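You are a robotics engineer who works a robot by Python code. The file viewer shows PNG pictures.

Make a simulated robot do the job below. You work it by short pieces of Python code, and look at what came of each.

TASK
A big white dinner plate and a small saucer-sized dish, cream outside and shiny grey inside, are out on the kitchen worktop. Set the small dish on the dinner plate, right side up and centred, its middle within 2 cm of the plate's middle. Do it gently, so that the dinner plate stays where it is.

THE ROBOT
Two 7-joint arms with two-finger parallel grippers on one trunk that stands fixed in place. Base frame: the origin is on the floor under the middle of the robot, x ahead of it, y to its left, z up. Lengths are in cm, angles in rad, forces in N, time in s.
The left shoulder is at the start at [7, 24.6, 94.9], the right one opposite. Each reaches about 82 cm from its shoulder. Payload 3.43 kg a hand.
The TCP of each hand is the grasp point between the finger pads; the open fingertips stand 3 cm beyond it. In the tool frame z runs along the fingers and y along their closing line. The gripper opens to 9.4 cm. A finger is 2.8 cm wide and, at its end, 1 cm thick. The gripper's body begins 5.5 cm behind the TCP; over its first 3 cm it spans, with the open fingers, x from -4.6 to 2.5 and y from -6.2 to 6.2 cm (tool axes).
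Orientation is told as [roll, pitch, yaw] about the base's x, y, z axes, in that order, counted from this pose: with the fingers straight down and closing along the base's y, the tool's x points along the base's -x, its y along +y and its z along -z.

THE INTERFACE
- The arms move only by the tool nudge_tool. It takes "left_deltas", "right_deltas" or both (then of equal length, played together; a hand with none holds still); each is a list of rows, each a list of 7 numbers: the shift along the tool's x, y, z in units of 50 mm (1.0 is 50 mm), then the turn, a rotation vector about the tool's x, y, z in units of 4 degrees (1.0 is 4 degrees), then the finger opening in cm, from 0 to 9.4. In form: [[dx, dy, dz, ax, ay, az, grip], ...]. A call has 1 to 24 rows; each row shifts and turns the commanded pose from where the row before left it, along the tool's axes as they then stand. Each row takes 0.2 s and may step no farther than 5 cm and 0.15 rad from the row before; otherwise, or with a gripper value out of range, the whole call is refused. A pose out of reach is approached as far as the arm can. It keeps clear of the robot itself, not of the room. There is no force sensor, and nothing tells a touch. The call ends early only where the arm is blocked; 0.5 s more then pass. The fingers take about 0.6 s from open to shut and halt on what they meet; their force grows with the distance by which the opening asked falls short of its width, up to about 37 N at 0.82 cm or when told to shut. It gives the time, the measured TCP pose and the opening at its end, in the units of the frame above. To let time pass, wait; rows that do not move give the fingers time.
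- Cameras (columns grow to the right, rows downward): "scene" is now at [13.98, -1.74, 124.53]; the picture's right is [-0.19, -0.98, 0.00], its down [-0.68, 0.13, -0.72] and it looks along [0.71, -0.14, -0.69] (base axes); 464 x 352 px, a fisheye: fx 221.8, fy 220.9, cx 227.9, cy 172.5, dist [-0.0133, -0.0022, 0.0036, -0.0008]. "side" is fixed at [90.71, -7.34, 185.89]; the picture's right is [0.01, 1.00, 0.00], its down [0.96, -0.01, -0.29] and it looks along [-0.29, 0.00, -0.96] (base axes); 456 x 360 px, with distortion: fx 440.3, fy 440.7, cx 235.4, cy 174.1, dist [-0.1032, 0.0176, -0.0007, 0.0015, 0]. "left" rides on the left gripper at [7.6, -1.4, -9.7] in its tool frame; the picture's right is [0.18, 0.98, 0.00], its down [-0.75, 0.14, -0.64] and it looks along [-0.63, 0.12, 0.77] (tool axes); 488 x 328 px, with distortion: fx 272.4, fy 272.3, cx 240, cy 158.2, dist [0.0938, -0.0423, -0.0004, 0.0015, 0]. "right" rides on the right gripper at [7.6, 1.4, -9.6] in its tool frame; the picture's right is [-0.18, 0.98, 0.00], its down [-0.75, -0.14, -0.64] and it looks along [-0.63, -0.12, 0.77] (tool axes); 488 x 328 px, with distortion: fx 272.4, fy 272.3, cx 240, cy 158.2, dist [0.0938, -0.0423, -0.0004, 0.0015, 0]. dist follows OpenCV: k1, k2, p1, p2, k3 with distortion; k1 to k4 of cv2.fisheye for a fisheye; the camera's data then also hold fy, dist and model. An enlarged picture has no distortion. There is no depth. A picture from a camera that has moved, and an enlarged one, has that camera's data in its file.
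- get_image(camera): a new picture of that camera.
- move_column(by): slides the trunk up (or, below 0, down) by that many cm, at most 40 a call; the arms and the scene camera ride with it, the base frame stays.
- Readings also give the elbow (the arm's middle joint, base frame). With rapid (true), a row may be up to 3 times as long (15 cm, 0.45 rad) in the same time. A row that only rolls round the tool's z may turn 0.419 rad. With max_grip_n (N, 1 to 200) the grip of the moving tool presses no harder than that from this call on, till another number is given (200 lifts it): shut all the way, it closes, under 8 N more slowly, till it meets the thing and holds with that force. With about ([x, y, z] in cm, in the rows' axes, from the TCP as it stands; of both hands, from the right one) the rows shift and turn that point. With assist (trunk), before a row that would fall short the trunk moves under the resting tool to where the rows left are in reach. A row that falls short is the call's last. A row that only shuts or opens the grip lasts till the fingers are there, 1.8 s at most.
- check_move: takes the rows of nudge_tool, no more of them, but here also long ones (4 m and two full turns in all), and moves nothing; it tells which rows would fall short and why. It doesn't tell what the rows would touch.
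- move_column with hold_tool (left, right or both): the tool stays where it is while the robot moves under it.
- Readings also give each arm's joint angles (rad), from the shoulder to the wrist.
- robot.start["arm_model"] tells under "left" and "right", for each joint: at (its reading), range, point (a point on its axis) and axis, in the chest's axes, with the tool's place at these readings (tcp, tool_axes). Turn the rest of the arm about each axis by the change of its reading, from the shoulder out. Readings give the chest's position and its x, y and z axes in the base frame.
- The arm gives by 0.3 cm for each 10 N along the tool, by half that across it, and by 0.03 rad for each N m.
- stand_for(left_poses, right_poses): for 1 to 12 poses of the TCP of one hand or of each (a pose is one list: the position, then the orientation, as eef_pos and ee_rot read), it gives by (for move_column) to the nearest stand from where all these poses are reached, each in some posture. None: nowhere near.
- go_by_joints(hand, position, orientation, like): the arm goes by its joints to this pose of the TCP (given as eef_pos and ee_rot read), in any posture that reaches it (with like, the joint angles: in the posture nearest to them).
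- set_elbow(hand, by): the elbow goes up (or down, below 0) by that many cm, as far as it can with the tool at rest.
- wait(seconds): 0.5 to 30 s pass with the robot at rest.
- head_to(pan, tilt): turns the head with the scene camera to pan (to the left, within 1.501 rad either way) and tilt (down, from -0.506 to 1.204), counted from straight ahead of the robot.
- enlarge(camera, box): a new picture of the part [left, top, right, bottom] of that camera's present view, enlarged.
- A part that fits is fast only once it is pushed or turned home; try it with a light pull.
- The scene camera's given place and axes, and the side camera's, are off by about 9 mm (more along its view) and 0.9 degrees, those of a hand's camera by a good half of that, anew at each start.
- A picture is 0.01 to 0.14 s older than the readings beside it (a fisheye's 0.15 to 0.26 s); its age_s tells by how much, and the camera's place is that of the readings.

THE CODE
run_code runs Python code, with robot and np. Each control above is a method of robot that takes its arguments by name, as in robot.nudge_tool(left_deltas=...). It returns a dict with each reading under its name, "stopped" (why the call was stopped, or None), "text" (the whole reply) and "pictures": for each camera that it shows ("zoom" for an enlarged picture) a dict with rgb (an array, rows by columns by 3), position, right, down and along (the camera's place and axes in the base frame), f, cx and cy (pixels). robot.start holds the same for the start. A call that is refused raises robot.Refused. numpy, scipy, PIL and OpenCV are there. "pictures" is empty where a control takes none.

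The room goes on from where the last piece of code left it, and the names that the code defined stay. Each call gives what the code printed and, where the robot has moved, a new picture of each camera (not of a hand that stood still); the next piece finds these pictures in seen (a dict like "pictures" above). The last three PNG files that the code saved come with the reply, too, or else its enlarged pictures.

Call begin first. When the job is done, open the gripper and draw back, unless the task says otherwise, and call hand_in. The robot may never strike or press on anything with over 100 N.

Request:
begin()

```text
The code runs in /workdir/runs/start0.
time_s: 0.0
left_eef_pos: [45.9, 14.26, 113.05]
left_ee_rot: [0.0, -0.001, -0.001]
left_finger_gap: 9.39
left_joint angles: [2.869, 0.185, 0.599, 1.211, 0.494, -2.244, 1.29]
left_elbow: [16.99, 28.54, 122.32]
right_eef_pos: [50.95, -29.26, 117.76]
right_ee_rot: [0.001, -0.001, 0.0]
right_finger_gap: 9.39
right_joint angles: [2.656, 0.257, 0.487, 0.684, 1.365, 2.848, 1.958]
right_elbow: [22.57, -31.04, 118.89]
trunk travel left (down, up): [-52.9, 31.1]
chest position: [0.19, -0.04, 94.89]
chest axes: [[1.0, -0.0004, -0.0001], [0.0004, 1.0, 0.0], [0.0001, 0.0, 1.0]]
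head pan, tilt: [-0.19, 0.766]
at 0 s; pictures: scene, right, left, side
```

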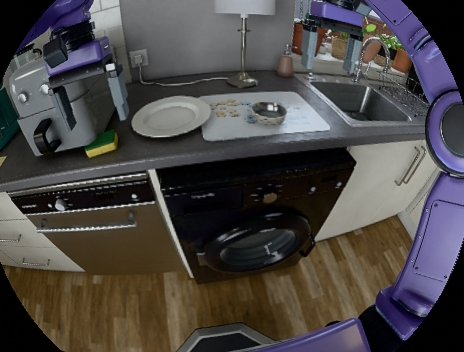

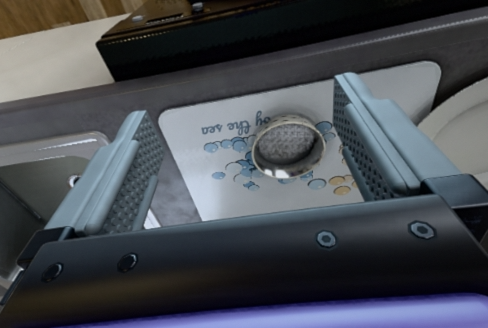

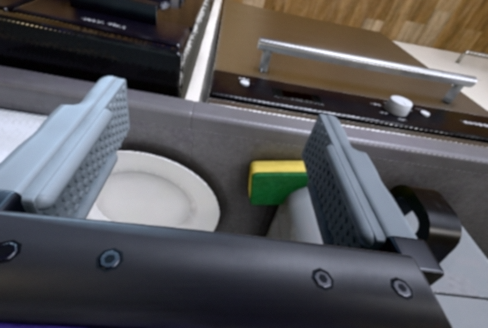

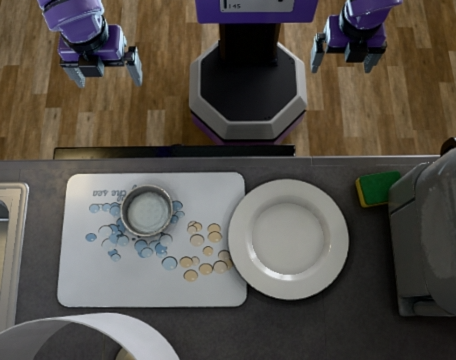

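```python
print(robot.start.keys())
for k,v in robot.start['pictures'].items():
    print(k,{a:b for a,b in v.items() if a!='rgb'})
print(robot.start['arm_model'])
a=robot.enlarge(camera='side',box=[100,165,200,255])
b=robot.enlarge(camera='scene',box=[235,85,305,140])
c=robot.enlarge(camera='right',box=[230,100,350,195])
for r in (a,b,c): print({k:v for k,v in r['pictures']['zoom'].items() if k!='rgb'}, r['pictures']['zoom']['rgb'].shape)
```

```text
dict_keys(['stopped', 'text', 'time_s', 'left_eef_pos', 'left_ee_rot', 'left_finger_gap', 'left_joint angles', 'left_elbow', 'right_eef_pos', 'right_ee_rot', 'right_finger_gap', 'right_joint angles', 'right_elbow', 'trunk travel left (down, up)', 'chest position', 'chest axes', 'head pan, tilt', 'pictures', 'arm_model'])
scene {'position': array([ 13.98,  -1.74, 124.53]), 'right': array([-0.1897, -0.9818,  0.    ]), 'down': array([-0.6812,  0.1316, -0.7202]), 'along': array([ 0.7071, -0.1366, -0.6938]), 'f': 221.8, 'cx': 227.9, 'cy': 172.5, 'fy': 220.9, 'dist': array([-0.0133, -0.0022,  0.0036, -0.0008]), 'model': 'fisheye', 'age_s': 0.163}
right {'position': array([ 43.27, -27.68, 127.54]), 'right': array([ 1.844e-01,  9.829e-01, -3.000e-04]), 'down': array([ 0.7535, -0.1412,  0.6421]), 'along': array([ 0.6311, -0.1187, -0.7666]), 'f': 272.4, 'cx': 240.0, 'cy': 158.2, 'fy': 272.3, 'dist': array([ 0.0938, -0.0423, -0.0004,  0.0015,  0.    ]), 'model': 'radial', 'age_s': 0.029}
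left {'position': array([ 38.36,  12.79, 122.71]), 'right': array([-1.824e-01,  9.832e-01, -7.000e-04]), 'down': array([0.7534, 0.1402, 0.6424]), 'along': array([ 0.6318,  0.1167, -0.7664]), 'f': 272.4, 'cx': 240.0, 'cy': 158.2, 'fy': 272.3, 'dist': array([ 0.0938, -0.0423, -0.0004,  0.0015,  0.    ]), 'model': 'radial', 'age_s': 0.034}
side {'position': array([ 90.71,  -7.34, 185.89]), 'right': array([0.0137, 0.9999, 0.    ]), 'down': array([ 0.9559, -0.0131, -0.2935]), 'along': array([-0.2935,  0.004 , -0.956 ]), 'f': 440.3, 'cx': 235.4, 'cy': 174.1, 'fy': 440.7, 'dist': array([-0.1032,  0.0176, -0.0007,  0.0015,  0.    ]), 'model': 'radial', 'age_s': 0.05}
{'left': {'at': [2.8688, 0.1857, 0.59952, 1.21073, 0.49375, -2.24502, 1.28927], 'range': [[-1.15192, 2.96706], [-0.40143, 2.56563], [-2.56563, 2.56563], [0.03491, 2.51327], [-2.86234, 2.86234], [-2.86234, 2.86234], [-3.00197, 3.00197]], 'point': [[6.99, 17.71, 0.01], [6.99, 24.63, 0.01], [9.29, 26.24, 8.23], [17.09, 28.34, 27.05], [26.21, 24.57, 32.15], [45.85, 14.25, 37.14], [45.86, 14.24, 31.64]], 'axis': [[0.0, -1.0, 0.0], [-0.9631, 0.0, 0.2693], [-0.2646, -0.1847, -0.9465], [0.5023, 0.8114, -0.2988], [-0.8636, 0.4539, -0.2194], [-0.8324, -0.2406, 0.4992], [-0.0014, 0.0007, 1.0]], 'slides': [False, False, False, False, False, False, False], 'tcp': [45.88, 14.23, 18.14], 'tool_axes': [[-1.0, -0.0004, -0.0013], [-0.0004, 1.0, -0.0007], [0.0014, -0.0007, -1.0]]}, 'right': {'at': [2.65639, 0.25744, 0.48677, 0.68417, 1.36467, 2.84925, 1.95774], 'range': [[-1.15192, 2.96706], [-0.40143, 2.56563], [-2.56563, 2.56563], [0.03491, 2.51327], [-2.86234, 2.86234], [-2.86234, 2.86234], [-3.00197, 3.00197]], 'point': [[6.99, -17.7, 0.01], [6.99, -24.62, 0.01], [10.9, -26.83, 7.44], [22.53, -30.65, 23.87], [30.85, -31.22, 31.2],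 [50.83, -29.2, 41.87], [50.84, -29.21, 36.37]], 'axis': [[0.0, -1.0, 0.0], [0.8847, 0.0, -0.4662], [0.4509, -0.2545, 0.8555], [-0.3089, 0.8548, 0.4171], [0.8787, 0.0886, 0.4692], [0.8028, 0.3263, -0.499], [0.0015, -0.0003, -1.0]], 'slides': [False, False, False, False, False, False, False], 'tcp': [50.86, -29.21, 22.87], 'tool_axes': [[-1.0, 0.0003, -0.0015], [0.0003, 1.0, -0.0003], [0.0015, -0.0003, -1.0]]}}
{'position': array([ 90.71,  -7.34, 185.89]), 'right': array([0.0137, 0.9999, 0.    ]), 'down': array([ 0.9559, -0.0131, -0.2935]), 'along': array([-0.2935,  0.004 , -0.956 ]), 'f': 1736.7, 'cx': 568.9, 'cy': 35.9, 'age_s': 0.05} (360, 456, 3)
{'position': array([ 13.98,  -1.74, 124.53]), 'right': array([-0.1897, -0.9818,  0.    ]), 'down': array([-0.6812,  0.1316, -0.7202]), 'along': array([ 0.7071, -0.1366, -0.6938]), 'f': 1313.5, 'cx': -42.5, 'cy': 618.0, 'age_s': 0.163} (464, 464, 3)
{'position': array([ 43.27, -27.68, 127.54]), 'right': array([ 1.844e-01,  9.829e-01, -3.000e-04]), 'down': array([ 0.7535, -0.1412,  0.6421]), 'along': array([ 0.6311, -0.1187, -0.7666]), 'f': 941.4, 'cx': 74.0, 'cy': 200.2, 'age_s': 0.029} (327, 488, 3)
at 0 s; pictures: 002_zoom.png, 003_zoom.png, 004_zoom.png
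```

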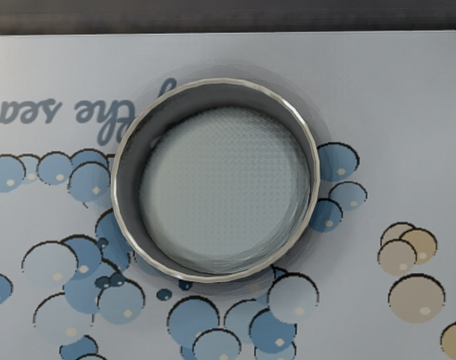

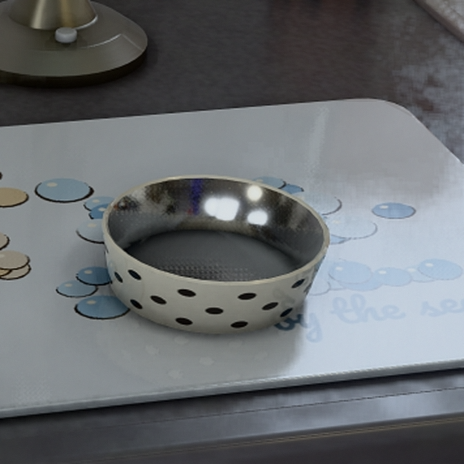

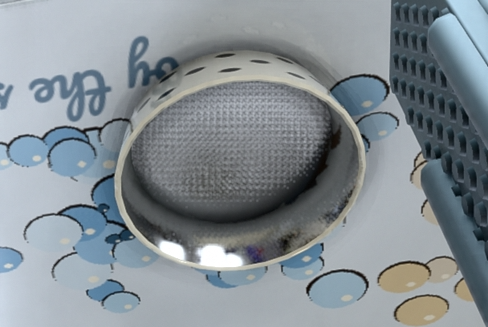

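```python
import cv2
from scipy.optimize import least_squares
from scipy.spatial.transform import Rotation as Rot
from PIL import Image
def ray(P,uv):
    uv=np.atleast_2d(np.array(uv,float))
    fy=P.get('fy',P['f'])
    K=np.array([[P['f'],0,P['cx']],[0,fy,P['cy']],[0,0,1]])
    if 'dist' in P and P['dist'] is not None:
        if P.get('model')=='fisheye':
            n=cv2.fisheye.undistortPoints(uv.reshape(-1,1,2),K,np.array(P['dist'],float)).reshape(-1,2)
        else:
            n=cv2.undistortPoints(uv.reshape(-1,1,2),K,np.array(P['dist'],float)).reshape(-1,2)
    else:
        n=np.c_[(uv[:,0]-P['cx'])/P['f'],(uv[:,1]-P['cy'])/fy]
    d=n[:,:1]*P['right']+n[:,1:]*P['down']+P['along']
    return d/np.linalg.norm(d,axis=1,keepdims=True)
def onz(P,uv,z):
    d=ray(P,uv); t=(z-P['position'][2])/d[:,2]
    return P['position']+d*t[:,None]
def proj(P,X):
    X=np.atleast_2d(X)-P['position']
    c=np.c_[X@P['right'],X@P['down'],X@P['along']]
    fy=P.get('fy',P['f'])
    K=np.array([[P['f'],0,P['cx']],[0,fy,P['cy']],[0,0,1]])
    if 'dist' in P:
        if P.get('model')=='fisheye':
            return cv2.fisheye.projectPoints(c.reshape(-1,1,3),np.zeros(3),np.zeros(3),K,np.array(P['dist'],float))[0].reshape(-1,2)
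        return cv2.projectPoints(c.reshape(-1,1,3),np.zeros(3),np.zeros(3),K,np.array(P['dist'],float))[0].reshape(-1,2)
    return np.c_[c[:,0]/c[:,2]*P['f']+P['cx'],c[:,1]/c[:,2]*fy+P['cy']]
def circ(p):
    A=np.c_[2*p[:,0],2*p[:,1],np.ones(len(p))]
    s=np.linalg.lstsq(A,(p[:,:2]**2).sum(1),rcond=None)[0]
    r=np.sqrt(s[2]+s[0]**2+s[1]**2)
    return s[0],s[1],r,np.std(np.hypot(p[:,0]-s[0],p[:,1]-s[1]))
A,B,C=[r['pictures']['zoom'] for r in (a,b,c)]
pa=[(215,78),(111,178),(320,180),(214,283),(145,105),(291,106),(287,255),(141,252)]
pb=[(102,225),(329,238),(215,176),(215,284),(140,187),(290,195),(140,266),(290,274)]
pc=[(115,183),(366,162),(240,77),(240,269),(160,106),(320,92),(160,252),(320,240)]
for z in (86,88,90,92,94,96):
    print(z,[np.round(circ(onz(P,p,z)),2) for P,p in ((A,pa),(B,pb),(C,pc))])
d=robot.enlarge(camera='side',box=[215,165,365,315])
e=robot.enlarge(camera='scene',box=[120,80,225,150])
f=robot.enlarge(camera='left',box=[70,130,250,250])
```

```text
86 [array([ 68.49, -27.75,   6.15,   0.11]), array([ 84.13, -31.3 ,   6.85,   0.09]), array([ 7.778e+01, -2.464e+01,  6.980e+00,  4.000e-02])]
88 [array([ 68.94, -27.34,   6.03,   0.1 ]), array([ 80.49, -29.77,   6.5 ,   0.09]), array([ 7.612e+01, -2.479e+01,  6.640e+00,  4.000e-02])]
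90 [array([ 69.38, -26.93,   5.91,   0.1 ]), array([ 76.85, -28.23,   6.14,   0.08]), array([ 7.446e+01, -2.494e+01,  6.310e+00,  3.000e-02])]
92 [array([ 69.83, -26.52,   5.78,   0.1 ]), array([ 73.21, -26.7 ,   5.79,   0.08]), array([ 7.280e+01, -2.508e+01,  5.970e+00,  3.000e-02])]
94 [array([ 70.27, -26.12,   5.66,   0.1 ]), array([ 69.56, -25.16,   5.43,   0.07]), array([ 7.114e+01, -2.523e+01,  5.640e+00,  3.000e-02])]
96 [array([ 70.72, -25.71,   5.54,   0.1 ]), array([ 65.92, -23.63,   5.07,   0.07]), array([ 6.947e+01, -2.537e+01,  5.300e+00,  3.000e-02])]
at 0 s; pictures: 005_zoom.png, 006_zoom.png, 007_zoom.png
```

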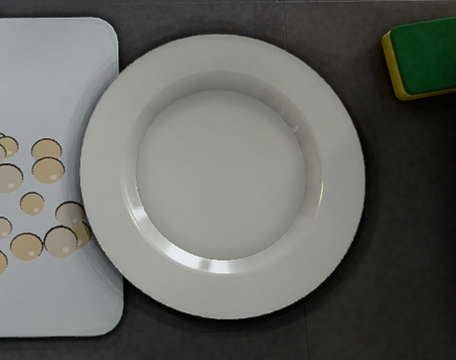

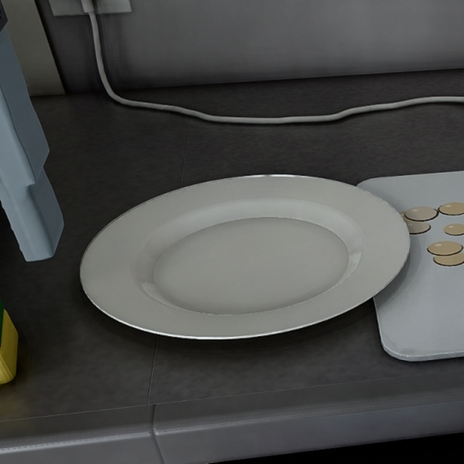

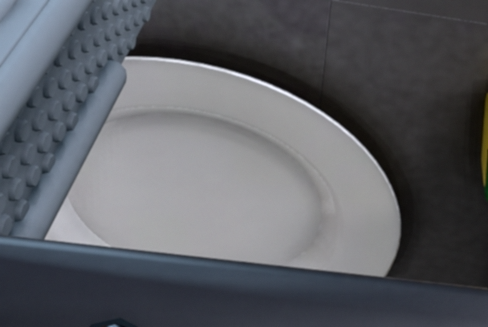

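```python
D,E,F=[r['pictures']['zoom'] for r in (d,e,f)]
pd=[(222,34),(80,178),(366,178),(222,320),(122,73),(324,76),(324,277),(122,277)]
pe=[(80,272),(410,240),(265,175),(215,339),(150,200),(350,185),(120,320),(340,313)]
pf=[(140,57),(220,68),(300,99),(370,155),(401,230),(390,270)]
for z in (88,90,91,92,93,94,96):
    print(z,[np.round(circ(onz(P,p,z)),2) for P,p in ((D,pd),(E,pe),(F,pf))])
pd2=[(222,90),(136,175),(305,175),(222,259)]
pe2=[(153,270),(349,256),(255,217),(240,314)]
for z in (88,89,90,91,92):
    print(z,[np.round(circ(onz(P,p,z)),2) for P,p in ((D,pd2),(E,pe2))])
print(onz(B,[(215,335)],90),onz(B,[(215,335)],90.5),onz(B,[(215,284)],94))
```

```text
88 [array([75.58,  4.76, 13.53,  0.14]), array([84.6 ,  5.11, 14.45,  0.11]), array([8.391e+01, 1.550e+00, 1.523e+01, 2.000e-02])]
90 [array([75.89,  4.51, 13.25,  0.14]), array([80.73,  4.73, 13.66,  0.11]), array([8.129e+01, 2.200e+00, 1.435e+01, 2.000e-02])]
91 [array([76.05,  4.39, 13.11,  0.14]), array([78.8 ,  4.54, 13.27,  0.1 ]), array([7.998e+01, 2.520e+00, 1.392e+01, 2.000e-02])]
92 [array([76.2 ,  4.26, 12.97,  0.14]), array([76.86,  4.36, 12.87,  0.1 ]), array([7.866e+01, 2.840e+00, 1.348e+01, 2.000e-02])]
93 [array([76.35,  4.14, 12.83,  0.13]), array([74.93,  4.17, 12.47,  0.1 ]), array([7.735e+01, 3.170e+00, 1.304e+01, 2.000e-02])]
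94 [array([76.51,  4.02, 12.7 ,  0.13]), array([73.  ,  3.98, 12.08,  0.09]), array([7.604e+01, 3.490e+00, 1.260e+01, 2.000e-02])]
96 [array([76.82,  3.77, 12.42,  0.13]), array([69.13,  3.61, 11.29,  0.09]), array([7.341e+01, 4.140e+00, 1.172e+01, 1.000e-02])]
88 [array([7.575e+01, 4.550e+00, 7.990e+00, 1.000e-02]), array([81.64,  4.86,  8.34,  0.  ])]
89 [array([7.59e+01, 4.43e+00, 7.91e+00, 1.00e-02]), array([79.79,  4.68,  8.11,  0.  ])]
90 [array([7.606e+01, 4.310e+00, 7.830e+00, 1.000e-02]), array([77.94,  4.5 ,  7.89,  0.  ])]
91 [array([7.621e+01, 4.180e+00, 7.750e+00, 1.000e-02]), array([76.08,  4.32,  7.66,  0.  ])]
92 [array([7.636e+01, 4.060e+00, 7.670e+00, 1.000e-02]), array([74.23,  4.14,  7.43,  0.  ])]
[[ 66.33496274 -24.65363141  90.        ]] [[ 65.57685439 -24.32183831  90.5       ]] [[ 64.38616632 -23.41414962  94.        ]]
at 0 s; pictures: none, as the robot has not moved
```

```python
R0=np.diag([-1.,1,-1])
def R_of(rpy): return Rot.from_euler('xyz',rpy).as_matrix()@R0
def rpy_of(R): return Rot.from_matrix(R@R0.T).as_euler('xyz')
state=dict(robot.start)
def upd(r):
    for k,v in r.items():
        if k not in('pictures',): state[k]=v
    return r
def pose(h='right'): return np.array(state[h+'_eef_pos'],float),R_of(state[h+'_ee_rot'])
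def rows_to(p0,Ra,p1,Rb,grip,step=2.5,astep=0.08,nmin=1):
    rv=Rot.from_matrix(Ra.T@Rb).as_rotvec()
    n=int(max(nmin,np.ceil(np.linalg.norm(p1-p0)/step),np.ceil(np.linalg.norm(rv)/astep)))
    rows=[];R=Ra.copy()
    for i in range(n):
        d=R.T@((p1-p0)/n)
        rows.append([*(d/5),*(np.degrees(rv/n)/4),grip])
        R=R@Rot.from_rotvec(rv/n).as_matrix()
    return [[float(x) for x in r] for r in rows]
grip={'right':9.4,'left':9.4}
def goto(p1,Rb,h='right',g=None,step=2.5,astep=0.08,nmin=1,**kw):
    if g is not None: grip[h]=g
    p0,Ra=pose(h)
    rows=rows_to(p0,Ra,np.array(p1,float),Rb,grip[h],step,astep,nmin)
    for i in range(0,len(rows),24):
        r=upd(robot.nudge_tool(**{h+'_deltas':rows[i:i+24]},**kw))
        if r['stopped']: print('STOPPED',r['stopped']); break
    p,R=pose(h)
    print(h,'at',p,state[h+'_ee_rot'],'err',np.round(p-p1,2),round(np.degrees(Rot.from_matrix(R.T@Rb).magnitude()),2),'gap',state[h+'_finger_gap'],'elbow',state[h+'_elbow'])
    return r
def check(p1,Rb,h='right'):
    p0,Ra=pose(h)
    rows=rows_to(p0,Ra,np.array(p1,float),Rb,grip[h],5,0.15)
    print(robot.check_move(**{h+'_deltas':rows})['text'])
def graspR(az,theta,flare):
    # az: azimuth (deg) of the rim point from the dish's middle (right side); tool y points inward
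    a=np.radians(az); er=np.array([np.cos(a),np.sin(a),0]); et=np.array([-np.sin(a),np.cos(a),0]); ez=np.array([0,0,1.])
    f=np.radians(flare); t=np.radians(theta)
    up=np.cos(f)*ez+np.sin(f)*er
    n=np.cos(f)*er-np.sin(f)*ez
    z=-np.cos(t)*up+np.sin(t)*et
    y=-n
    return np.c_[np.cross(y,z),y,z]
for th in (25,30,35,40):
  for az in (245,254,262):
    Rg=graspR(az,th,12); er=np.array([np.cos(np.radians(az)),np.sin(np.radians(az)),0])
    p=np.array([76.3,4,94.6])+5.6*er
    w=p-19*Rg[:,2]
    s=robot.stand_for(right_poses=[[*p,*rpy_of(Rg)],[*(p+[0,0,5]),*rpy_of(Rg)]])
    print(th,az,np.round(rpy_of(Rg),2),np.round(w,1),round(np.hypot(w[0]-7.2,w[1]+24.6),1),s['text'])
r=upd(robot.move_column(by=12)); print(r['text'])
```

```text
25 245 [ 0.23 -0.43 -0.53] [ 65.1  -0.9 111.4] 62.6 by: None
25 254 [ 0.23 -0.43 -0.38] [ 66.1  -2.6 111.4] 62.8 by: None
25 262 [ 0.23 -0.43 -0.24] [ 67.1  -4.  111.4] 63.3 by: None
30 245 [ 0.24 -0.51 -0.56] [ 63.9  -0.2 110.7] 61.7 by: None
30 254 [ 0.24 -0.51 -0.4 ] [ 64.7  -2.1 110.7] 61.7 by: None
30 262 [ 0.24 -0.51 -0.26] [ 65.6  -3.6 110.7] 62.1 by: None
35 245 [ 0.25 -0.6  -0.58] [ 62.7   0.6 109.8] 60.9 by: None
35 254 [ 0.25 -0.6  -0.42] [ 63.4  -1.5 109.8] 60.8 by: None
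35 262 [ 0.25 -0.6  -0.28] [ 64.3  -3.2 109.8] 60.9 by: None
40 245 [ 0.27 -0.68 -0.61] [ 61.6   1.3 108.8] 60.3 by: None
40 254 [ 0.27 -0.68 -0.45] [ 62.2  -0.9 108.8] 59.9 by: None
40 262 [ 0.27 -0.68 -0.31] [ 63.   -2.8 108.8] 59.9 by: None
time_s: 1.9
left_eef_pos: [45.9, 14.09, 124.91]
left_ee_rot: [0.0, -0.001, -0.001]
left_finger_gap: 9.39
left_joint angles: [2.868, 0.187, 0.6, 1.21, 0.494, -2.246, 1.29]
left_elbow: [17.05, 28.37, 133.68]
right_eef_pos: [50.77, -29.22, 129.7]
right_ee_rot: [0.001, 0.001, 0.0]
right_finger_gap: 9.39
right_joint angles: [2.656, 0.251, 0.475, 0.679, 1.37, 2.854, 1.95]
right_elbow: [22.65, -30.6, 130.81]
trunk travel left (down, up): [-64.9, 19.1]
chest position: [-0.01, -0.07, 106.84]
chest axes: [[1.0, 0.0, 0.0002], [0.0, 1.0, 0.0005], [-0.0002, -0.0005, 1.0]]
head pan, tilt: [-0.19, 0.766]
at 2 s; pictures: scene, right, left, side
```

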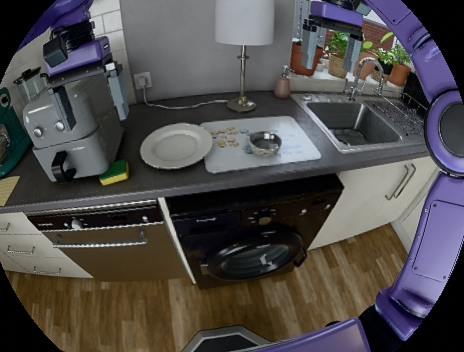

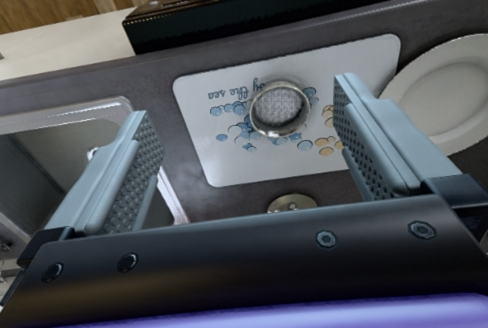

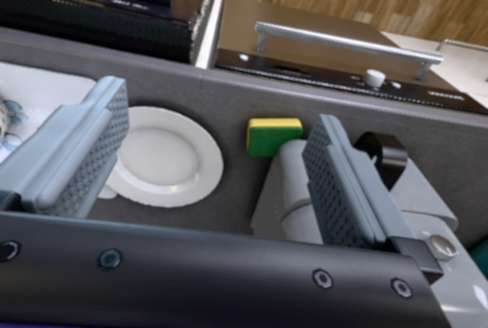

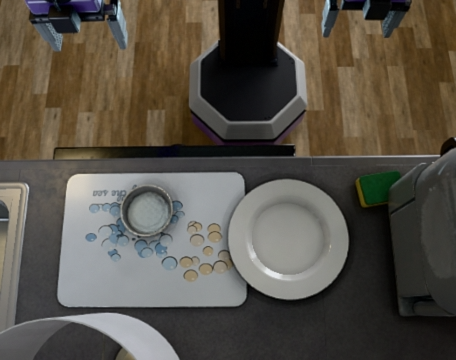

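```python
def er_(az): return np.array([np.cos(np.radians(az)),np.sin(np.radians(az)),0])
for th in (35,45):
    Rg=graspR(254,th,12); p=np.array([76.3,4,94.6])+5.6*er_(254)
    check(p,Rg)
Rg=graspR(254,35,12); p=np.array([70.5,-25.4,94.6])+5.6*er_(254)
check(p,Rg)
print(robot.stand_for(right_poses=[[*map(float,p),*map(float,rpy_of(Rg))]])['text'])
for th in (35,40,45,50,55,60):
  for az in (254,262,270):
    Rg=graspR(az,th,12)
    p=np.array([76.3,4,94.6])+5.6*er_(az)
    w=p-19*Rg[:,2]
    s=robot.stand_for(right_poses=[[*p,*rpy_of(Rg)]])
    print(th,az,np.round(rpy_of(Rg),2),np.round(w,1),round(np.hypot(w[0]-7.2,w[1]+24.6),1),s['text'])
```

```text
right hand would fall short: row 8, 9, 10, 11 (row 8: joint 3, 7 at its end (1 is at the shoulder); short by 1.4 cm and 0.035 rad; another posture of the arm reaches the last pose; with assist the robot looks for a place from which the rows are in reach)
right hand would fall short: row 8, 9, 10, 11 (row 8: joint 3, 7 at its end (1 is at the shoulder); short by 3.2 cm and 0.052 rad; another posture of the arm reaches the last pose; with assist the robot looks for a place from which the rows are in reach)
right hand would fall short: row 7, 8 (row 7: joint 3, 7 at its end (1 is at the shoulder); short by 3.7 cm and 0.07 rad; another posture of the arm reaches the last pose; with assist the robot looks for a place from which the rows are in reach)
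by: 0.0
35 254 [ 0.25 -0.6  -0.42] [ 63.4  -1.5 109.8] 60.8 by: None
35 262 [ 0.25 -0.6  -0.28] [ 64.3  -3.2 109.8] 60.9 by: None
35 270 [ 0.25 -0.6  -0.14] [ 65.4  -4.8 109.8] 61.5 by: None
40 254 [ 0.27 -0.68 -0.45] [ 62.2  -0.9 108.8] 59.9 by: None
40 262 [ 0.27 -0.68 -0.31] [ 63.   -2.8 108.8] 59.9 by: None
40 270 [ 0.27 -0.68 -0.17] [ 64.1  -4.6 108.8] 60.3 by: None
45 254 [ 0.29 -0.76 -0.48] [ 61.1  -0.4 107.7] 59.1 by: 0.0
45 262 [ 0.29 -0.76 -0.34] [ 61.8  -2.4 107.7] 59.0 by: 0.0
45 270 [ 0.29 -0.76 -0.2 ] [ 62.9  -4.4 107.7] 59.2 by: 0.0
50 254 [ 0.32 -0.85 -0.52] [ 60.1   0.2 106.5] 58.4 by: 0.0
50 262 [ 0.32 -0.85 -0.38] [ 60.8  -2.  106.5] 58.1 by: 0.0
50 270 [ 0.32 -0.85 -0.24] [ 61.7  -4.1 106.5] 58.3 by: 0.0
55 254 [ 0.35 -0.93 -0.57] [ 59.2   0.7 105.3] 57.8 by: 0.0
55 262 [ 0.35 -0.93 -0.43] [ 59.8  -1.6 105.3] 57.4 by: 0.0
55 270 [ 0.35 -0.93 -0.29] [ 60.7  -3.9 105.3] 57.4 by: 0.0
60 254 [ 0.4  -1.01 -0.62] [ 58.4   1.3 103.9] 57.4 by: 0.0
60 262 [ 0.4  -1.01 -0.49] [ 59.   -1.2 103.9] 56.8 by: 0.0
60 270 [ 0.4  -1.01 -0.35] [ 59.8  -3.6 103.9] 56.7 by: -10.0
at 2 s; pictures: scene, side
```

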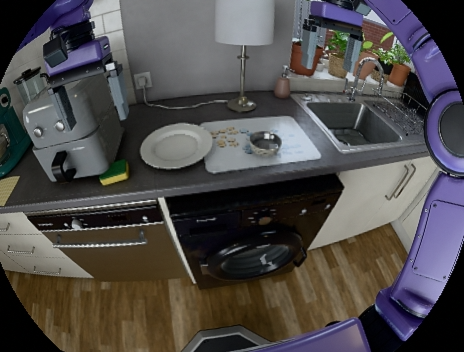

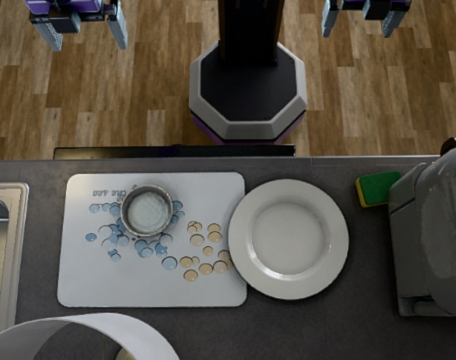

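```python
AM=robot.start['arm_model']
def fk(q,h='right',chest=None):
    m=AM[h]; 
    if chest is None: chest=np.array(state['chest position'])
    R=np.eye(3); t=np.zeros(3); pts=[]
    for i in range(7):
        ax=np.array(m['axis'][i]); ax=ax/np.linalg.norm(ax); p=np.array(m['point'][i])
        pts.append(R@p+t+chest)
        Ri=Rot.from_rotvec(ax*(q[i]-m['at'][i])).as_matrix()
        t=R@(p-Ri@p)+t; R=R@Ri
    return R@np.array(m['tcp'])+t+chest, R@np.array(m['tool_axes']).T, np.array(pts)
print(fk(state['right_joint angles'])[:2])
def ik(p,R,q0,h='right',chest=None,w=1e-3):
    lo,hi=np.array(AM[h]['range']).T
    q0=np.clip(q0,lo+1e-3,hi-1e-3)
    def res(q):
        a,b,_=fk(q,h,chest)
        return np.r_[a-p,20*Rot.from_matrix(b.T@R).as_rotvec(),w*(q-q0)]
    s=least_squares(res,q0,bounds=(lo,hi),max_nfev=80)
    return s.x,np.linalg.norm(s.fun[:6])
rng=np.random.default_rng(0)
lo,hi=np.array(AM['right']['range']).T
Rg=graspR(254,38,12); pP=np.array([76.3,4,94.6])+5.6*er_(254); pD=np.array([70.5,-25.4,94.6])+5.6*er_(254)
import time; t0=time.time()
sol=[]
for i in range(40):
    q,e=ik(pP,Rg,rng.uniform(lo,hi))
    if e<0.05:
        q2,e2=ik(pD,Rg,q,w=0.05)
        sol.append((q,q2))
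        print(np.round(q,2),'m',round(np.min(np.r_[q-lo,hi-q]),2),np.round(fk(q)[2][3],0),'|',np.round(q2,2),round(e2,2),np.round(fk(q2)[2][3],0))
print(time.time()-t0)
```

```text
(array([ 50.86372061, -29.23588395, 129.74098548]), array([[-9.99999654e-01,  1.63917499e-03,  5.86786116e-04],
       [ 1.63889872e-03,  9.99997980e-01, -1.23880173e-03],
       [-5.88726048e-04, -1.23828710e-03, -1.00000023e+00]]))
[ 1.79 -0.05  1.13  0.72 -1.31 -1.13  1.55] m 0.35 [ 35. -20. 112.] | [ 1.99  0.85  1.04  1.47 -1.47 -0.98  1.35] 0.0 [ 27. -45. 114.]
[ 1.52 -0.02  1.8   0.72  0.48  1.4  -2.39] m 0.38 [ 36. -21. 106.] | [ 1.39  0.89  1.89  1.47  0.66  1.37 -2.57] 0.0 [ 27. -45. 104.]
[ 2.03 -0.4   0.08  0.72 -0.09 -0.77  1.15] m 0.0 [ 32. -13. 116.] | [ 2.42  0.24  0.07  1.47 -0.38 -0.32  0.65] 0.0 [ 28. -31. 126.]
[ 1.85 -0.09  0.95  0.72  1.43  1.05 -2.18] m 0.31 [ 35. -20. 113.] | [ 2.17  0.75  0.76  1.47  1.35  0.82 -2.25] 0.0 [ 27. -43. 118.]
[ 1.97 -0.21  0.55  0.72  1.95  0.89 -2.21] m 0.19 [ 34. -17. 115.] | [ 2.37  0.48  0.33  1.47  1.88  0.5  -2.27] 0.0 [ 27. -37. 124.]
[ 1.59 -0.01  1.63  0.72 -1.73 -1.34  1.56] m 0.39 [ 36. -21. 108.] | [ 1.54  0.91  1.68  1.47 -1.65 -1.28  1.35] 0.0 [ 27. -46. 107.]
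[ 2.03 -0.36  0.17  0.72 -0.22 -0.78  1.21] m 0.04 [ 32. -14. 116.] | [ 2.42  0.28  0.11  1.47 -0.5  -0.34  0.74] 0.0 [ 28. -32. 126.]
[ 1.57 -0.01  1.67  0.72  0.61  1.35 -2.35] m 0.39 [ 36. -21. 107.] | [ 1.5   0.91  1.73  1.47  0.75  1.3  -2.52] 0.0 [ 27. -46. 106.]
[ 1.83 -0.08  1.01  0.72  1.36  1.08 -2.19] m 0.33 [ 35. -20. 113.] | [ 2.12  0.79  0.84  1.47  1.29  0.87 -2.27] 0.0 [ 27. -44. 117.]
[ 1.51 -0.02  1.82  0.72  0.46  1.41 -2.4 ] m 0.38 [ 36. -21. 106.] | [ 1.37  0.89  1.92  1.47  0.65  1.38 -2.58] 0.0 [ 27. -45. 104.]
[ 1.6  -0.01  1.61  0.72 -1.71 -1.33  1.56] m 0.39 [ 36. -21. 108.] | [ 1.56  0.91  1.65  1.47 -1.64 -1.27  1.35] 0.0 [ 27. -46. 107.]
[ 1.71 -0.02  1.33  0.72  0.99  1.22 -2.24] m 0.38 [ 36. -21. 110.] | [ 1.81  0.9   1.3   1.47  0.99  1.11 -2.38] 0.0 [ 27. -46. 111.]
[ 1.5  -0.03  1.85  0.72 -1.91 -1.42  1.54] m 0.37 [ 36. -21. 106.] | [ 1.35  0.88  1.95  1.47 -1.72 -1.4   1.34] 0.0 [ 27. -45. 103.]
[ 1.94 -0.18  0.66  0.72 -0.84 -0.93  1.44] m 0.23 [ 34. -18. 115.] | [ 2.34  0.55  0.42  1.47 -1.12 -0.57  1.2 ] 0.0 [ 27. -39. 122.]
[ 1.64 -0.01  1.51  0.72  0.79  1.29 -2.29] m 0.39 [ 36. -21. 109.] | [ 1.65  0.91  1.52  1.47  0.87  1.21 -2.45] 0.0 [ 27. -46. 108.]
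[ 2.01 -0.3   0.33  0.72 -0.44 -0.82  1.3 ] m 0.1 [ 33. -15. 116.] | [ 2.41  0.34  0.18  1.47 -0.71 -0.38  0.91] 0.0 [ 28. -34. 125.]
[ 1.58 -0.01  1.65  0.72 -1.75 -1.35  1.56] m 0.39 [ 36. -21. 107.] | [ 1.52  0.91  1.71  1.47 -1.65 -1.29  1.35] 0.0 [ 27. -46. 106.]
[ 1.72 -0.03  1.3   0.72  1.02  1.2  -2.24] m 0.37 [ 36. -21. 110.] | [ 1.84  0.89  1.26  1.47  1.01  1.09 -2.37] 0.0 [ 27. -45. 111.]
[ 1.89 -0.12  0.85  0.72 -1.05 -1.01  1.5 ] m 0.28 [ 35. -19. 114.] | [ 2.22  0.7   0.66  1.47 -1.31 -0.75  1.3 ] 0.0 [ 27. -42. 119.]
[ 1.8  -0.06  1.11  0.72 -1.29 -1.12  1.55] m 0.34 [ 35. -20. 112.] | [ 2.03  0.83  0.99  1.47 -1.45 -0.95  1.35] 0.0 [ 27. -44. 115.]
[ 1.87 -0.1   0.89  0.72  1.5   1.03 -2.18] m 0.3 [ 35. -19. 114.] | [ 2.21  0.72  0.69  1.47  1.42  0.77 -2.24] 0.0 [ 27. -42. 119.]
[ 1.95 -0.19  0.62  0.72  1.86  0.91 -2.19] m 0.21 [ 34. -18. 115.] | [ 2.35  0.53  0.39  1.47  1.78  0.55 -2.25] 0.0 [ 27. -38. 123.]
[ 1.78 -0.05  1.17  0.72  1.17  1.15 -2.21] m 0.36 [ 35. -21. 112.] | [ 1.98  0.85  1.06  1.47  1.13  0.99 -2.32] 0.0 [ 27. -45. 114.]
[ 1.97 -0.22  0.54  0.72  1.97  0.89 -2.21] m 0.19 [ 34. -17. 115.] | [ 2.37  0.47  0.32  1.47  1.9   0.49 -2.28] 0.0 [ 27. -37. 124.]
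14.19352126121521
at 2 s; pictures: none, as the robot has not moved
```

```python
S=seen['scene']; 
print('lamp base',onz(S,[(241,104)],91))
def tri(*obs):
    A_=np.zeros((3,3)); b_=np.zeros(3)
    for P,uv in obs:
        d=ray(P,uv)[0]; M=np.eye(3)-np.outer(d,d); A_+=M; b_+=M@P['position']
    X=np.linalg.solve(A_,b_)
    return X,[round(float(np.linalg.norm(np.cross(X-P['position'],ray(P,uv)[0]))),2) for P,uv in obs]
for z in (110,115,120,125,130,135,140):
    print(z,np.round(circ(onz(seen['side'],[(0,333),(50,317),(105,312),(150,328),(178,358)],z)),1), np.round(onz(S,[(245,45)],z),1))
qc=np.array(state['right_joint angles'])
for tgt,Rt in (([52,-27,118],R_of([0,0,0])),([55,-27,116],R_of([0,-0.1,0]))):
  for seed in ([2.0,0.85,1.04,1.47,-1.47,-0.98,1.35],[2.12,0.79,0.84,1.47,1.29,0.87,-2.27]):
    q,e=ik(np.array(tgt),Rt,np.array(seed),w=0.05)
    print(tgt,np.round(q,2),round(e,2))
    print([tuple(int(x) for x in fk(qc+(q-qc)*s)[0]) for s in np.linspace(0,1,9)])
```

```text
lamp base [[103.84827317 -25.23341763  91.        ]]
110 [114.1 -33.6  23.1   0.4] [[150.3 -38.8 110. ]]
115 [112.5 -31.9  21.6   0.4] [[124.5 -31.8 115. ]]
120 [111.  -30.2  20.1   0.4] [[ 98.7 -24.8 120. ]]
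125 [109.5 -28.4  18.6   0.3] [[ 72.9 -17.8 125. ]]
130 [107.9 -26.7  17.    0.3] [[ 47.1 -10.8 130. ]]
135 [106.4 -25.   15.5   0.3] [[ 21.3  -3.8 135. ]]
140 [104.8 -23.2  14.    0.2] [[ -4.5   3.2 140. ]]
[52, -27, 118] [ 2.54  0.61  0.93  1.24 -0.01 -2.31  1.32] 0.0
[(50, -29, 129), (56, -39, 131), (63, -43, 138), (69, -39, 145), (71, -28, 147), (68, -17, 142), (62, -12, 132), (56, -16, 122), (51, -26, 117)]
[52, -27, 118] [ 2.65  0.73  0.9   1.54  1.57  1.96 -3.  ] 5.9
[(50, -29, 129), (51, -30, 127), (51, -30, 125), (51, -30, 123), (51, -30, 121), (51, -29, 119), (51, -28, 118), (51, -27, 116), (50, -25, 116)]
[55, -27, 116] [ 2.44  0.65  1.04  1.26 -0.25 -2.16  1.25] 0.0
[(50, -29, 129), (56, -39, 130), (63, -44, 137), (69, -39, 144), (72, -29, 146), (70, -18, 141), (65, -13, 131), (59, -16, 120), (54, -26, 115)]
[55, -27, 116] [ 2.61  0.7   0.88  1.5   1.57  1.83 -3.  ] 4.66
[(50, -29, 129), (51, -30, 127), (51, -31, 124), (52, -31, 122), (53, -31, 120), (53, -30, 118), (53, -29, 116), (54, -27, 115), (53, -25, 114)]
at 2 s; pictures: none, as the robot has not moved
```

```python
r=upd(robot.go_by_joints(hand='right',position=[54,-27,117],orientation=[0,-0.1,0],like=[2.44,0.65,1.04,1.26,-0.25,-2.16,1.25]))
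print(r['text'])
check(pD+[0,0,8],Rg)
check(pP+[0,0,8],Rg)
check(pP,Rg)
```

```text
time_s: 8.0
left_eef_pos: [45.88, 14.25, 125.04]
left_ee_rot: [0.0, -0.001, -0.001]
left_finger_gap: 9.39
left_joint angles: [2.868, 0.187, 0.6, 1.21, 0.492, -2.246, 1.29]
left_elbow: [17.0, 28.35, 134.03]
right_eef_pos: [53.98, -27.07, 117.04]
right_ee_rot: [0.0, -0.096, 0.001]
right_finger_gap: 9.39
right_joint angles: [2.52, 0.639, 0.951, 1.278, -0.194, -2.147, 1.22]
right_elbow: [22.85, -40.03, 125.97]
trunk travel left (down, up): [-64.9, 19.1]
chest position: [-0.06, -0.03, 106.94]
chest axes: [[1.0, 0.0, -0.0001], [0.0, 1.0, 0.0], [0.0001, 0.0, 1.0]]
head pan, tilt: [-0.19, 0.766]
every row is in reach
every row is in reach
every row is in reach
at 8 s; pictures: scene, right, side
```

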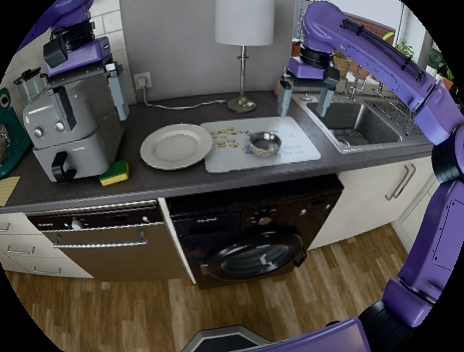

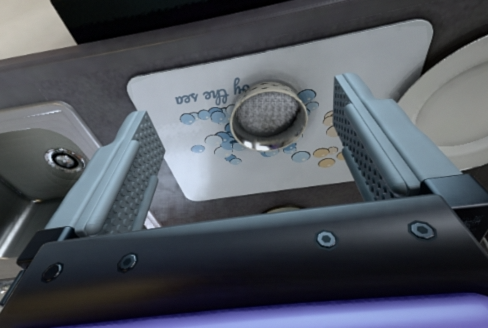

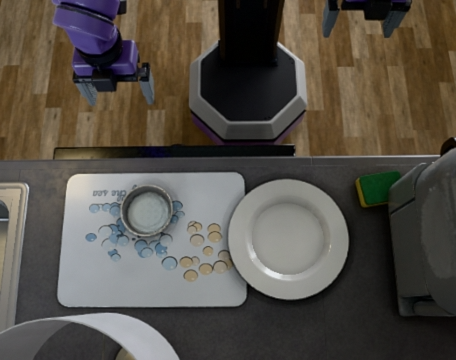

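```python
def zoom_on(cam,X,rad,name=None):
    P=robot.get_image(camera=cam)['pictures'][cam]
    X=np.array(X,float)
    uv=proj(P,X)[0]; dist=np.linalg.norm(X-P['position']); h=P['f']*rad/dist
    H,W=P['rgb'].shape[:2]
    box=[int(max(0,uv[0]-h*1.2)),int(max(0,uv[1]-h)),int(min(W,uv[0]+h*1.2)),int(min(H,uv[1]+h))]
    Z=robot.enlarge(camera=cam,box=box)['pictures']['zoom']
    return Z
def save(P,name,s=2,pts=None):
    im=cv2.resize(np.ascontiguousarray(P['rgb']),None,fx=s,fy=s,interpolation=cv2.INTER_CUBIC)
    if pts is not None:
        for X,col in pts:
            for u in proj(P,X):
                cv2.circle(im,(int(round((u[0]+.5)*s-.5)),int(round((u[1]+.5)*s-.5))),1,col,-1)
    Image.fromarray(im).save(name)
def ring(cx,cy,z,r,n=60):
    a=np.linspace(0,2*np.pi,n,endpoint=False); return np.c_[cx+r*np.cos(a),cy+r*np.sin(a),np.full(n,z)]
goto([60,-27,108],R_of([0,0.05,0]))
V1=zoom_on('right',[70.5,-25.4,93],8)
goto([60,2,111],R_of([0,-0.05,0]))
V2=zoom_on('right',[76.3,4,92],15)
goto([58,-27,102],R_of([0,-0.55,0]))
V3=zoom_on('right',[70.5,-25.4,92.5],7.5)
save(V1,'v1.png');save(V2,'v2.png');save(V3,'v3.png')
```

```text
right at [ 60.15 -27.03 108.11] [-0.002, 0.048, 0.002] err [ 0.15 -0.03  0.11] 0.2 gap 9.39 elbow [29.2, -35.98, 122.29]
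right at [ 59.88   1.88 110.87] [0.0, -0.056, -0.004] err [-0.12 -0.12 -0.13] 0.41 gap 9.39 elbow [31.13, -12.46, 117.79]
right at [ 57.99 -26.75 101.85] [0.004, -0.547, 0.003] err [-0.01  0.25 -0.15] 0.39 gap 9.39 elbow [20.12, -44.86, 123.24]
at 16 s; pictures: scene, right, side, v1.png, v2.png, v3.png
```

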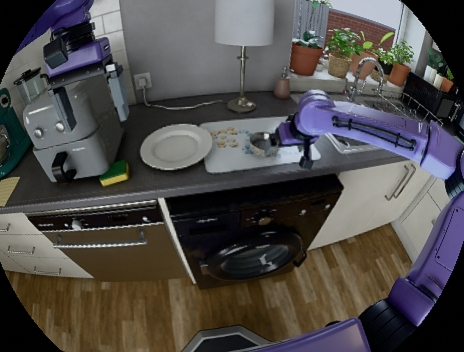

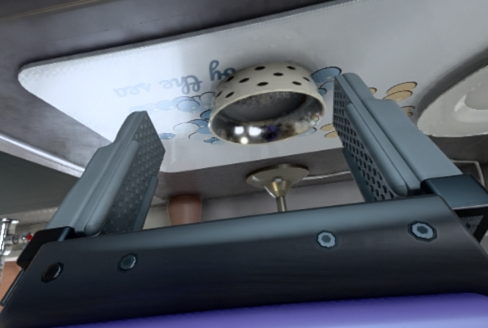

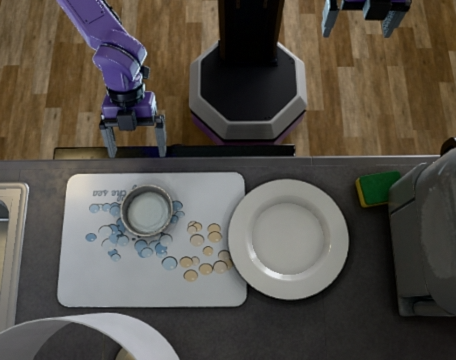

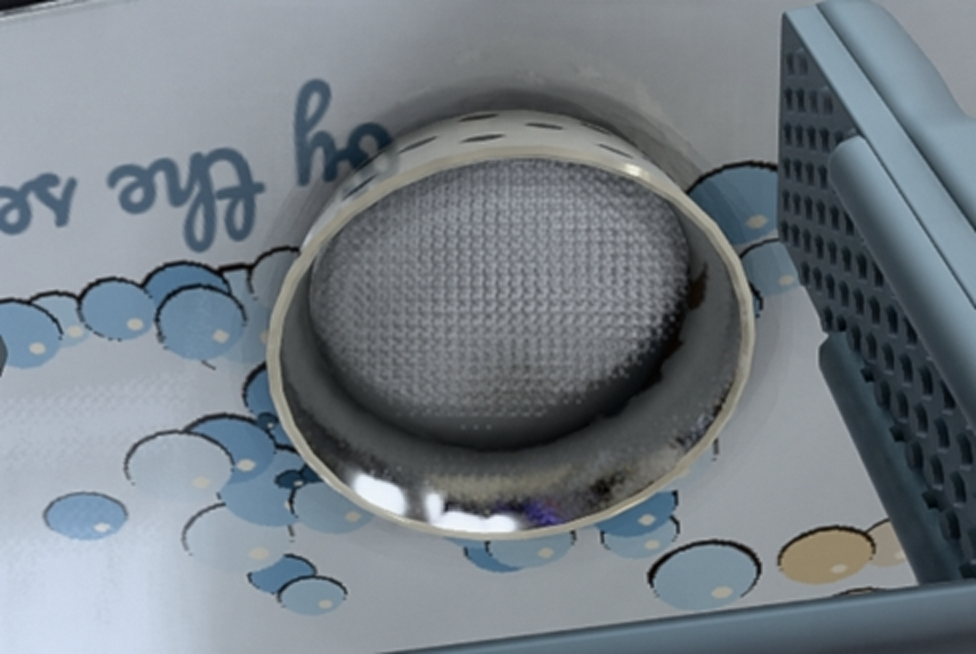

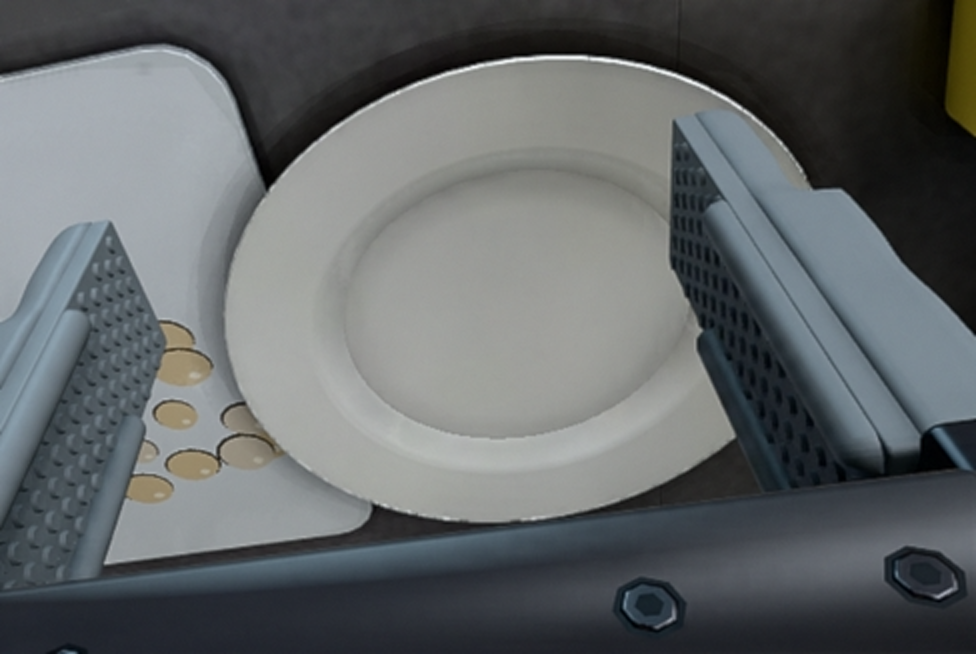

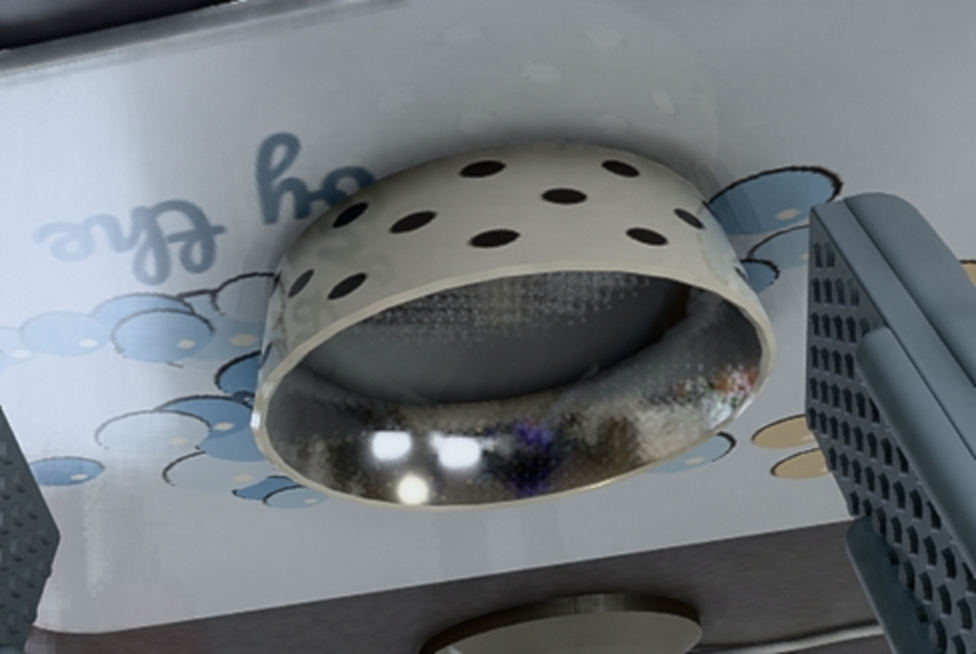

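```python
h=lambda p:(np.array(p,float)+.5)/2-.5
r1=h([(267,365),(754,325),(520,143),(490,540),(300,255),(330,485),(690,470),(400,168),(640,166)])
r3=h([(252,425),(776,345),(560,259),(460,508),(330,325),(700,270),(300,485),(690,458)])
for z in (93,93.5,94,94.5,95):
    print(z,[np.round(circ(onz(P,p,z)),2).tolist() for P,p in ((V1,r1),(V3,r3),(C,pc))])
for u1,u3 in [((757,221),(788,214)),((245,465),(200,426)),((37,348),(10,353)),((104,527),(85,474)),((222,335),(186,343)),((316,80),(282,135)),((484,138),(495,238)),((479,117),(482,169)),((545,126),(564,196)),((615,151),(647,236))]:
    X,e_=tri((V1,h(u1)),(V3,h(u3))); print(np.round(X,2),e_)
r2=h([(224,320),(268,190),(400,90),(560,55),(700,82),(800,170),(270,440),(370,502),(500,522),(640,494),(730,442)])
w2=h([(346,310),(400,210),(540,169),(650,205),(400,410),(500,437),(620,405)])
for z in (91.5,92,92.5,93): print(z,np.round(circ(onz(V2,r2,z)),2))
for z in (90,90.5,91,91.5): print(z,np.round(circ(onz(V2,w2,z)),2))
```

```text
93 [[71.67, -25.14, 5.98, 0.04], [73.81, -25.2, 6.4, 0.12], [71.97, -25.16, 5.8, 0.03]]
93.5 [[71.3, -25.14, 5.86, 0.04], [72.77, -25.2, 6.16, 0.12], [71.55, -25.19, 5.72, 0.03]]
94 [[70.93, -25.15, 5.74, 0.04], [71.73, -25.21, 5.91, 0.11], [71.14, -25.23, 5.64, 0.03]]
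94.5 [[70.55, -25.15, 5.62, 0.04], [70.7, -25.21, 5.67, 0.11], [70.72, -25.27, 5.55, 0.03]]
95 [[70.18, -25.15, 5.51, 0.04], [69.66, -25.21, 5.43, 0.1], [70.3, -25.3, 5.47, 0.03]]
[ 69.49 -18.93  91.62] [0.08, 0.08]
[ 74.88 -33.07  91.54] [0.36, 0.36]
[ 70.44 -36.97  91.14] [0.31, 0.31]
[ 76.53 -37.29  91.57] [0.01, 0.01]
[ 70.47 -32.32  91.65] [0.07, 0.07]
[ 64.1  -28.53  91.69] [0.03, 0.03]
[ 65.05 -25.07  93.9 ] [0.05, 0.05]
[ 65.37 -25.11  92.2 ] [0.06, 0.06]
[ 65.43 -23.75  93.04] [0.06, 0.06]
[ 65.84 -22.4   93.88] [0.05, 0.05]
91.5 [7.805e+01 4.890e+00 1.361e+01 6.000e-02]
92 [7.759e+01 4.870e+00 1.338e+01 6.000e-02]
92.5 [7.714e+01 4.840e+00 1.314e+01 6.000e-02]
93 [7.668e+01 4.820e+00 1.290e+01 6.000e-02]
90 [77.88  5.02  8.19  0.09]
90.5 [77.45  4.99  8.05  0.09]
91 [77.01  4.97  7.92  0.09]
91.5 [76.58  4.94  7.78  0.09]
at 16 s; pictures: none, as the robot has not moved
```

```python
p,R=pose()
def totool(P,p,R):
    Q=dict(P); Q['position']=R.T@(P['position']-p)
    for k in('right','down','along'): Q[k]=R.T@P[k]
    return Q
P=robot.get_image(camera='right')['pictures']['right']
T=totool(P,p,R); print({k:np.round(T[k],3) for k in('position','right','down','along')})
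Z1=robot.enlarge(camera='right',box=[300,60,420,170])['pictures']['zoom']
Z2=robot.enlarge(camera='right',box=[80,90,200,200])['pictures']['zoom']
def seg(a,b,n=15): return np.linspace(a,b,n)
for Z,s,nm in((Z1,1,'z1.png'),(Z2,-1,'z2.png')):
    pts=np.vstack([seg([1.4,4.7*s,3],[-1.4,4.7*s,3]),seg([1.4,4.7*s,3],[1.4,4.7*s,0]),seg([-1.4,4.7*s,3],[-1.4,4.7*s,0])])
    save(totool(Z,p,R),nm,2,[(pts,(255,0,0))])
```

```text
{'position': array([ 7.58 ,  1.603, -9.668]), 'right': array([-0.186,  0.983,  0.002]), 'down': array([-0.752, -0.142, -0.643]), 'along': array([-0.632, -0.121,  0.766])}
at 16 s; pictures: z1.png, z2.png
```

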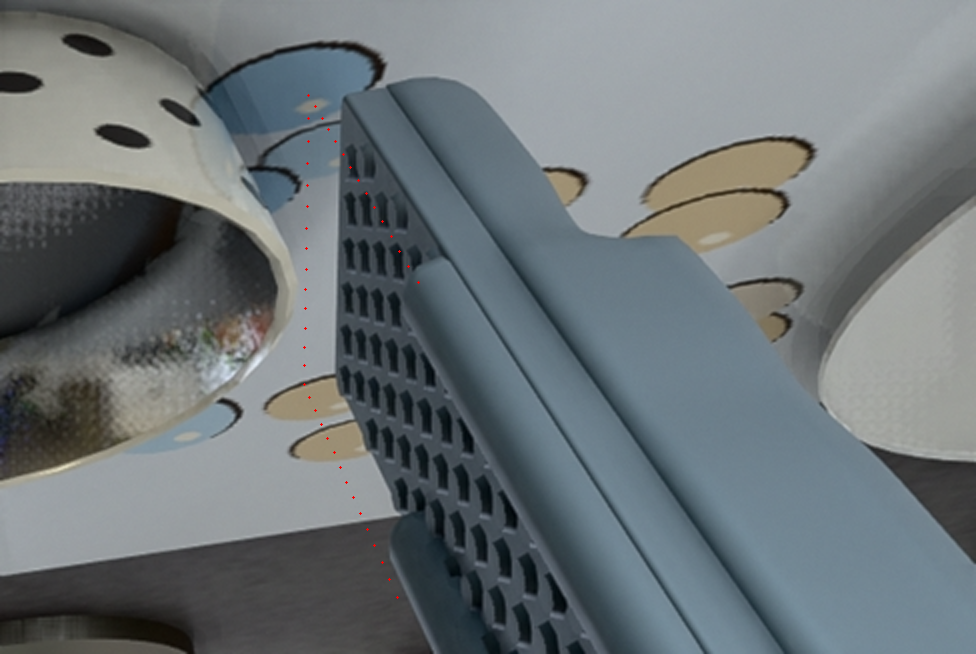

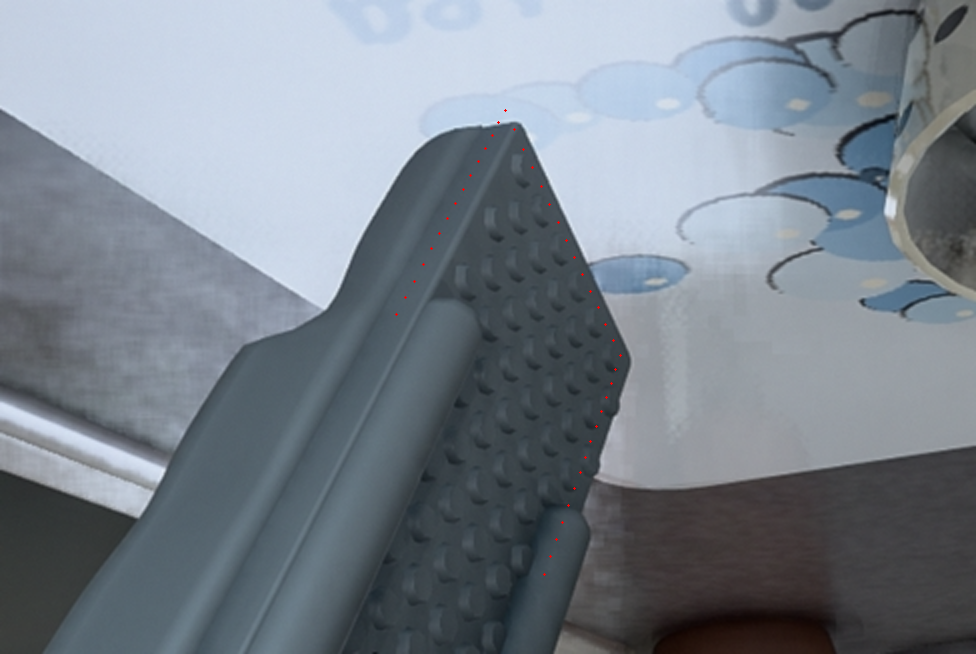

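```python
goto([57,2,103],R_of([0,-0.5,0]))
V4=zoom_on('right',[76.6,4.6,92],14)
goto([63,-8,114],R_of([0,0.05,0.6]))
V5=zoom_on('right',[76.6,4.6,92],15)
save(V4,'v4.png');save(V5,'v5.png')
```

```text
right at [ 57.2    1.97 102.95] [0.001, -0.499, -0.007] err [ 0.2  -0.03 -0.05] 0.38 gap 9.39 elbow [28.03, -23.9, 127.18]
right at [ 62.12  -6.69 112.78] [-0.022, -0.017, 0.532] err [-0.88  1.31 -1.22] 5.6 gap 9.39 elbow [32.27, -16.48, 118.44]
at 22 s; pictures: scene, right, side, v4.png, v5.png
```

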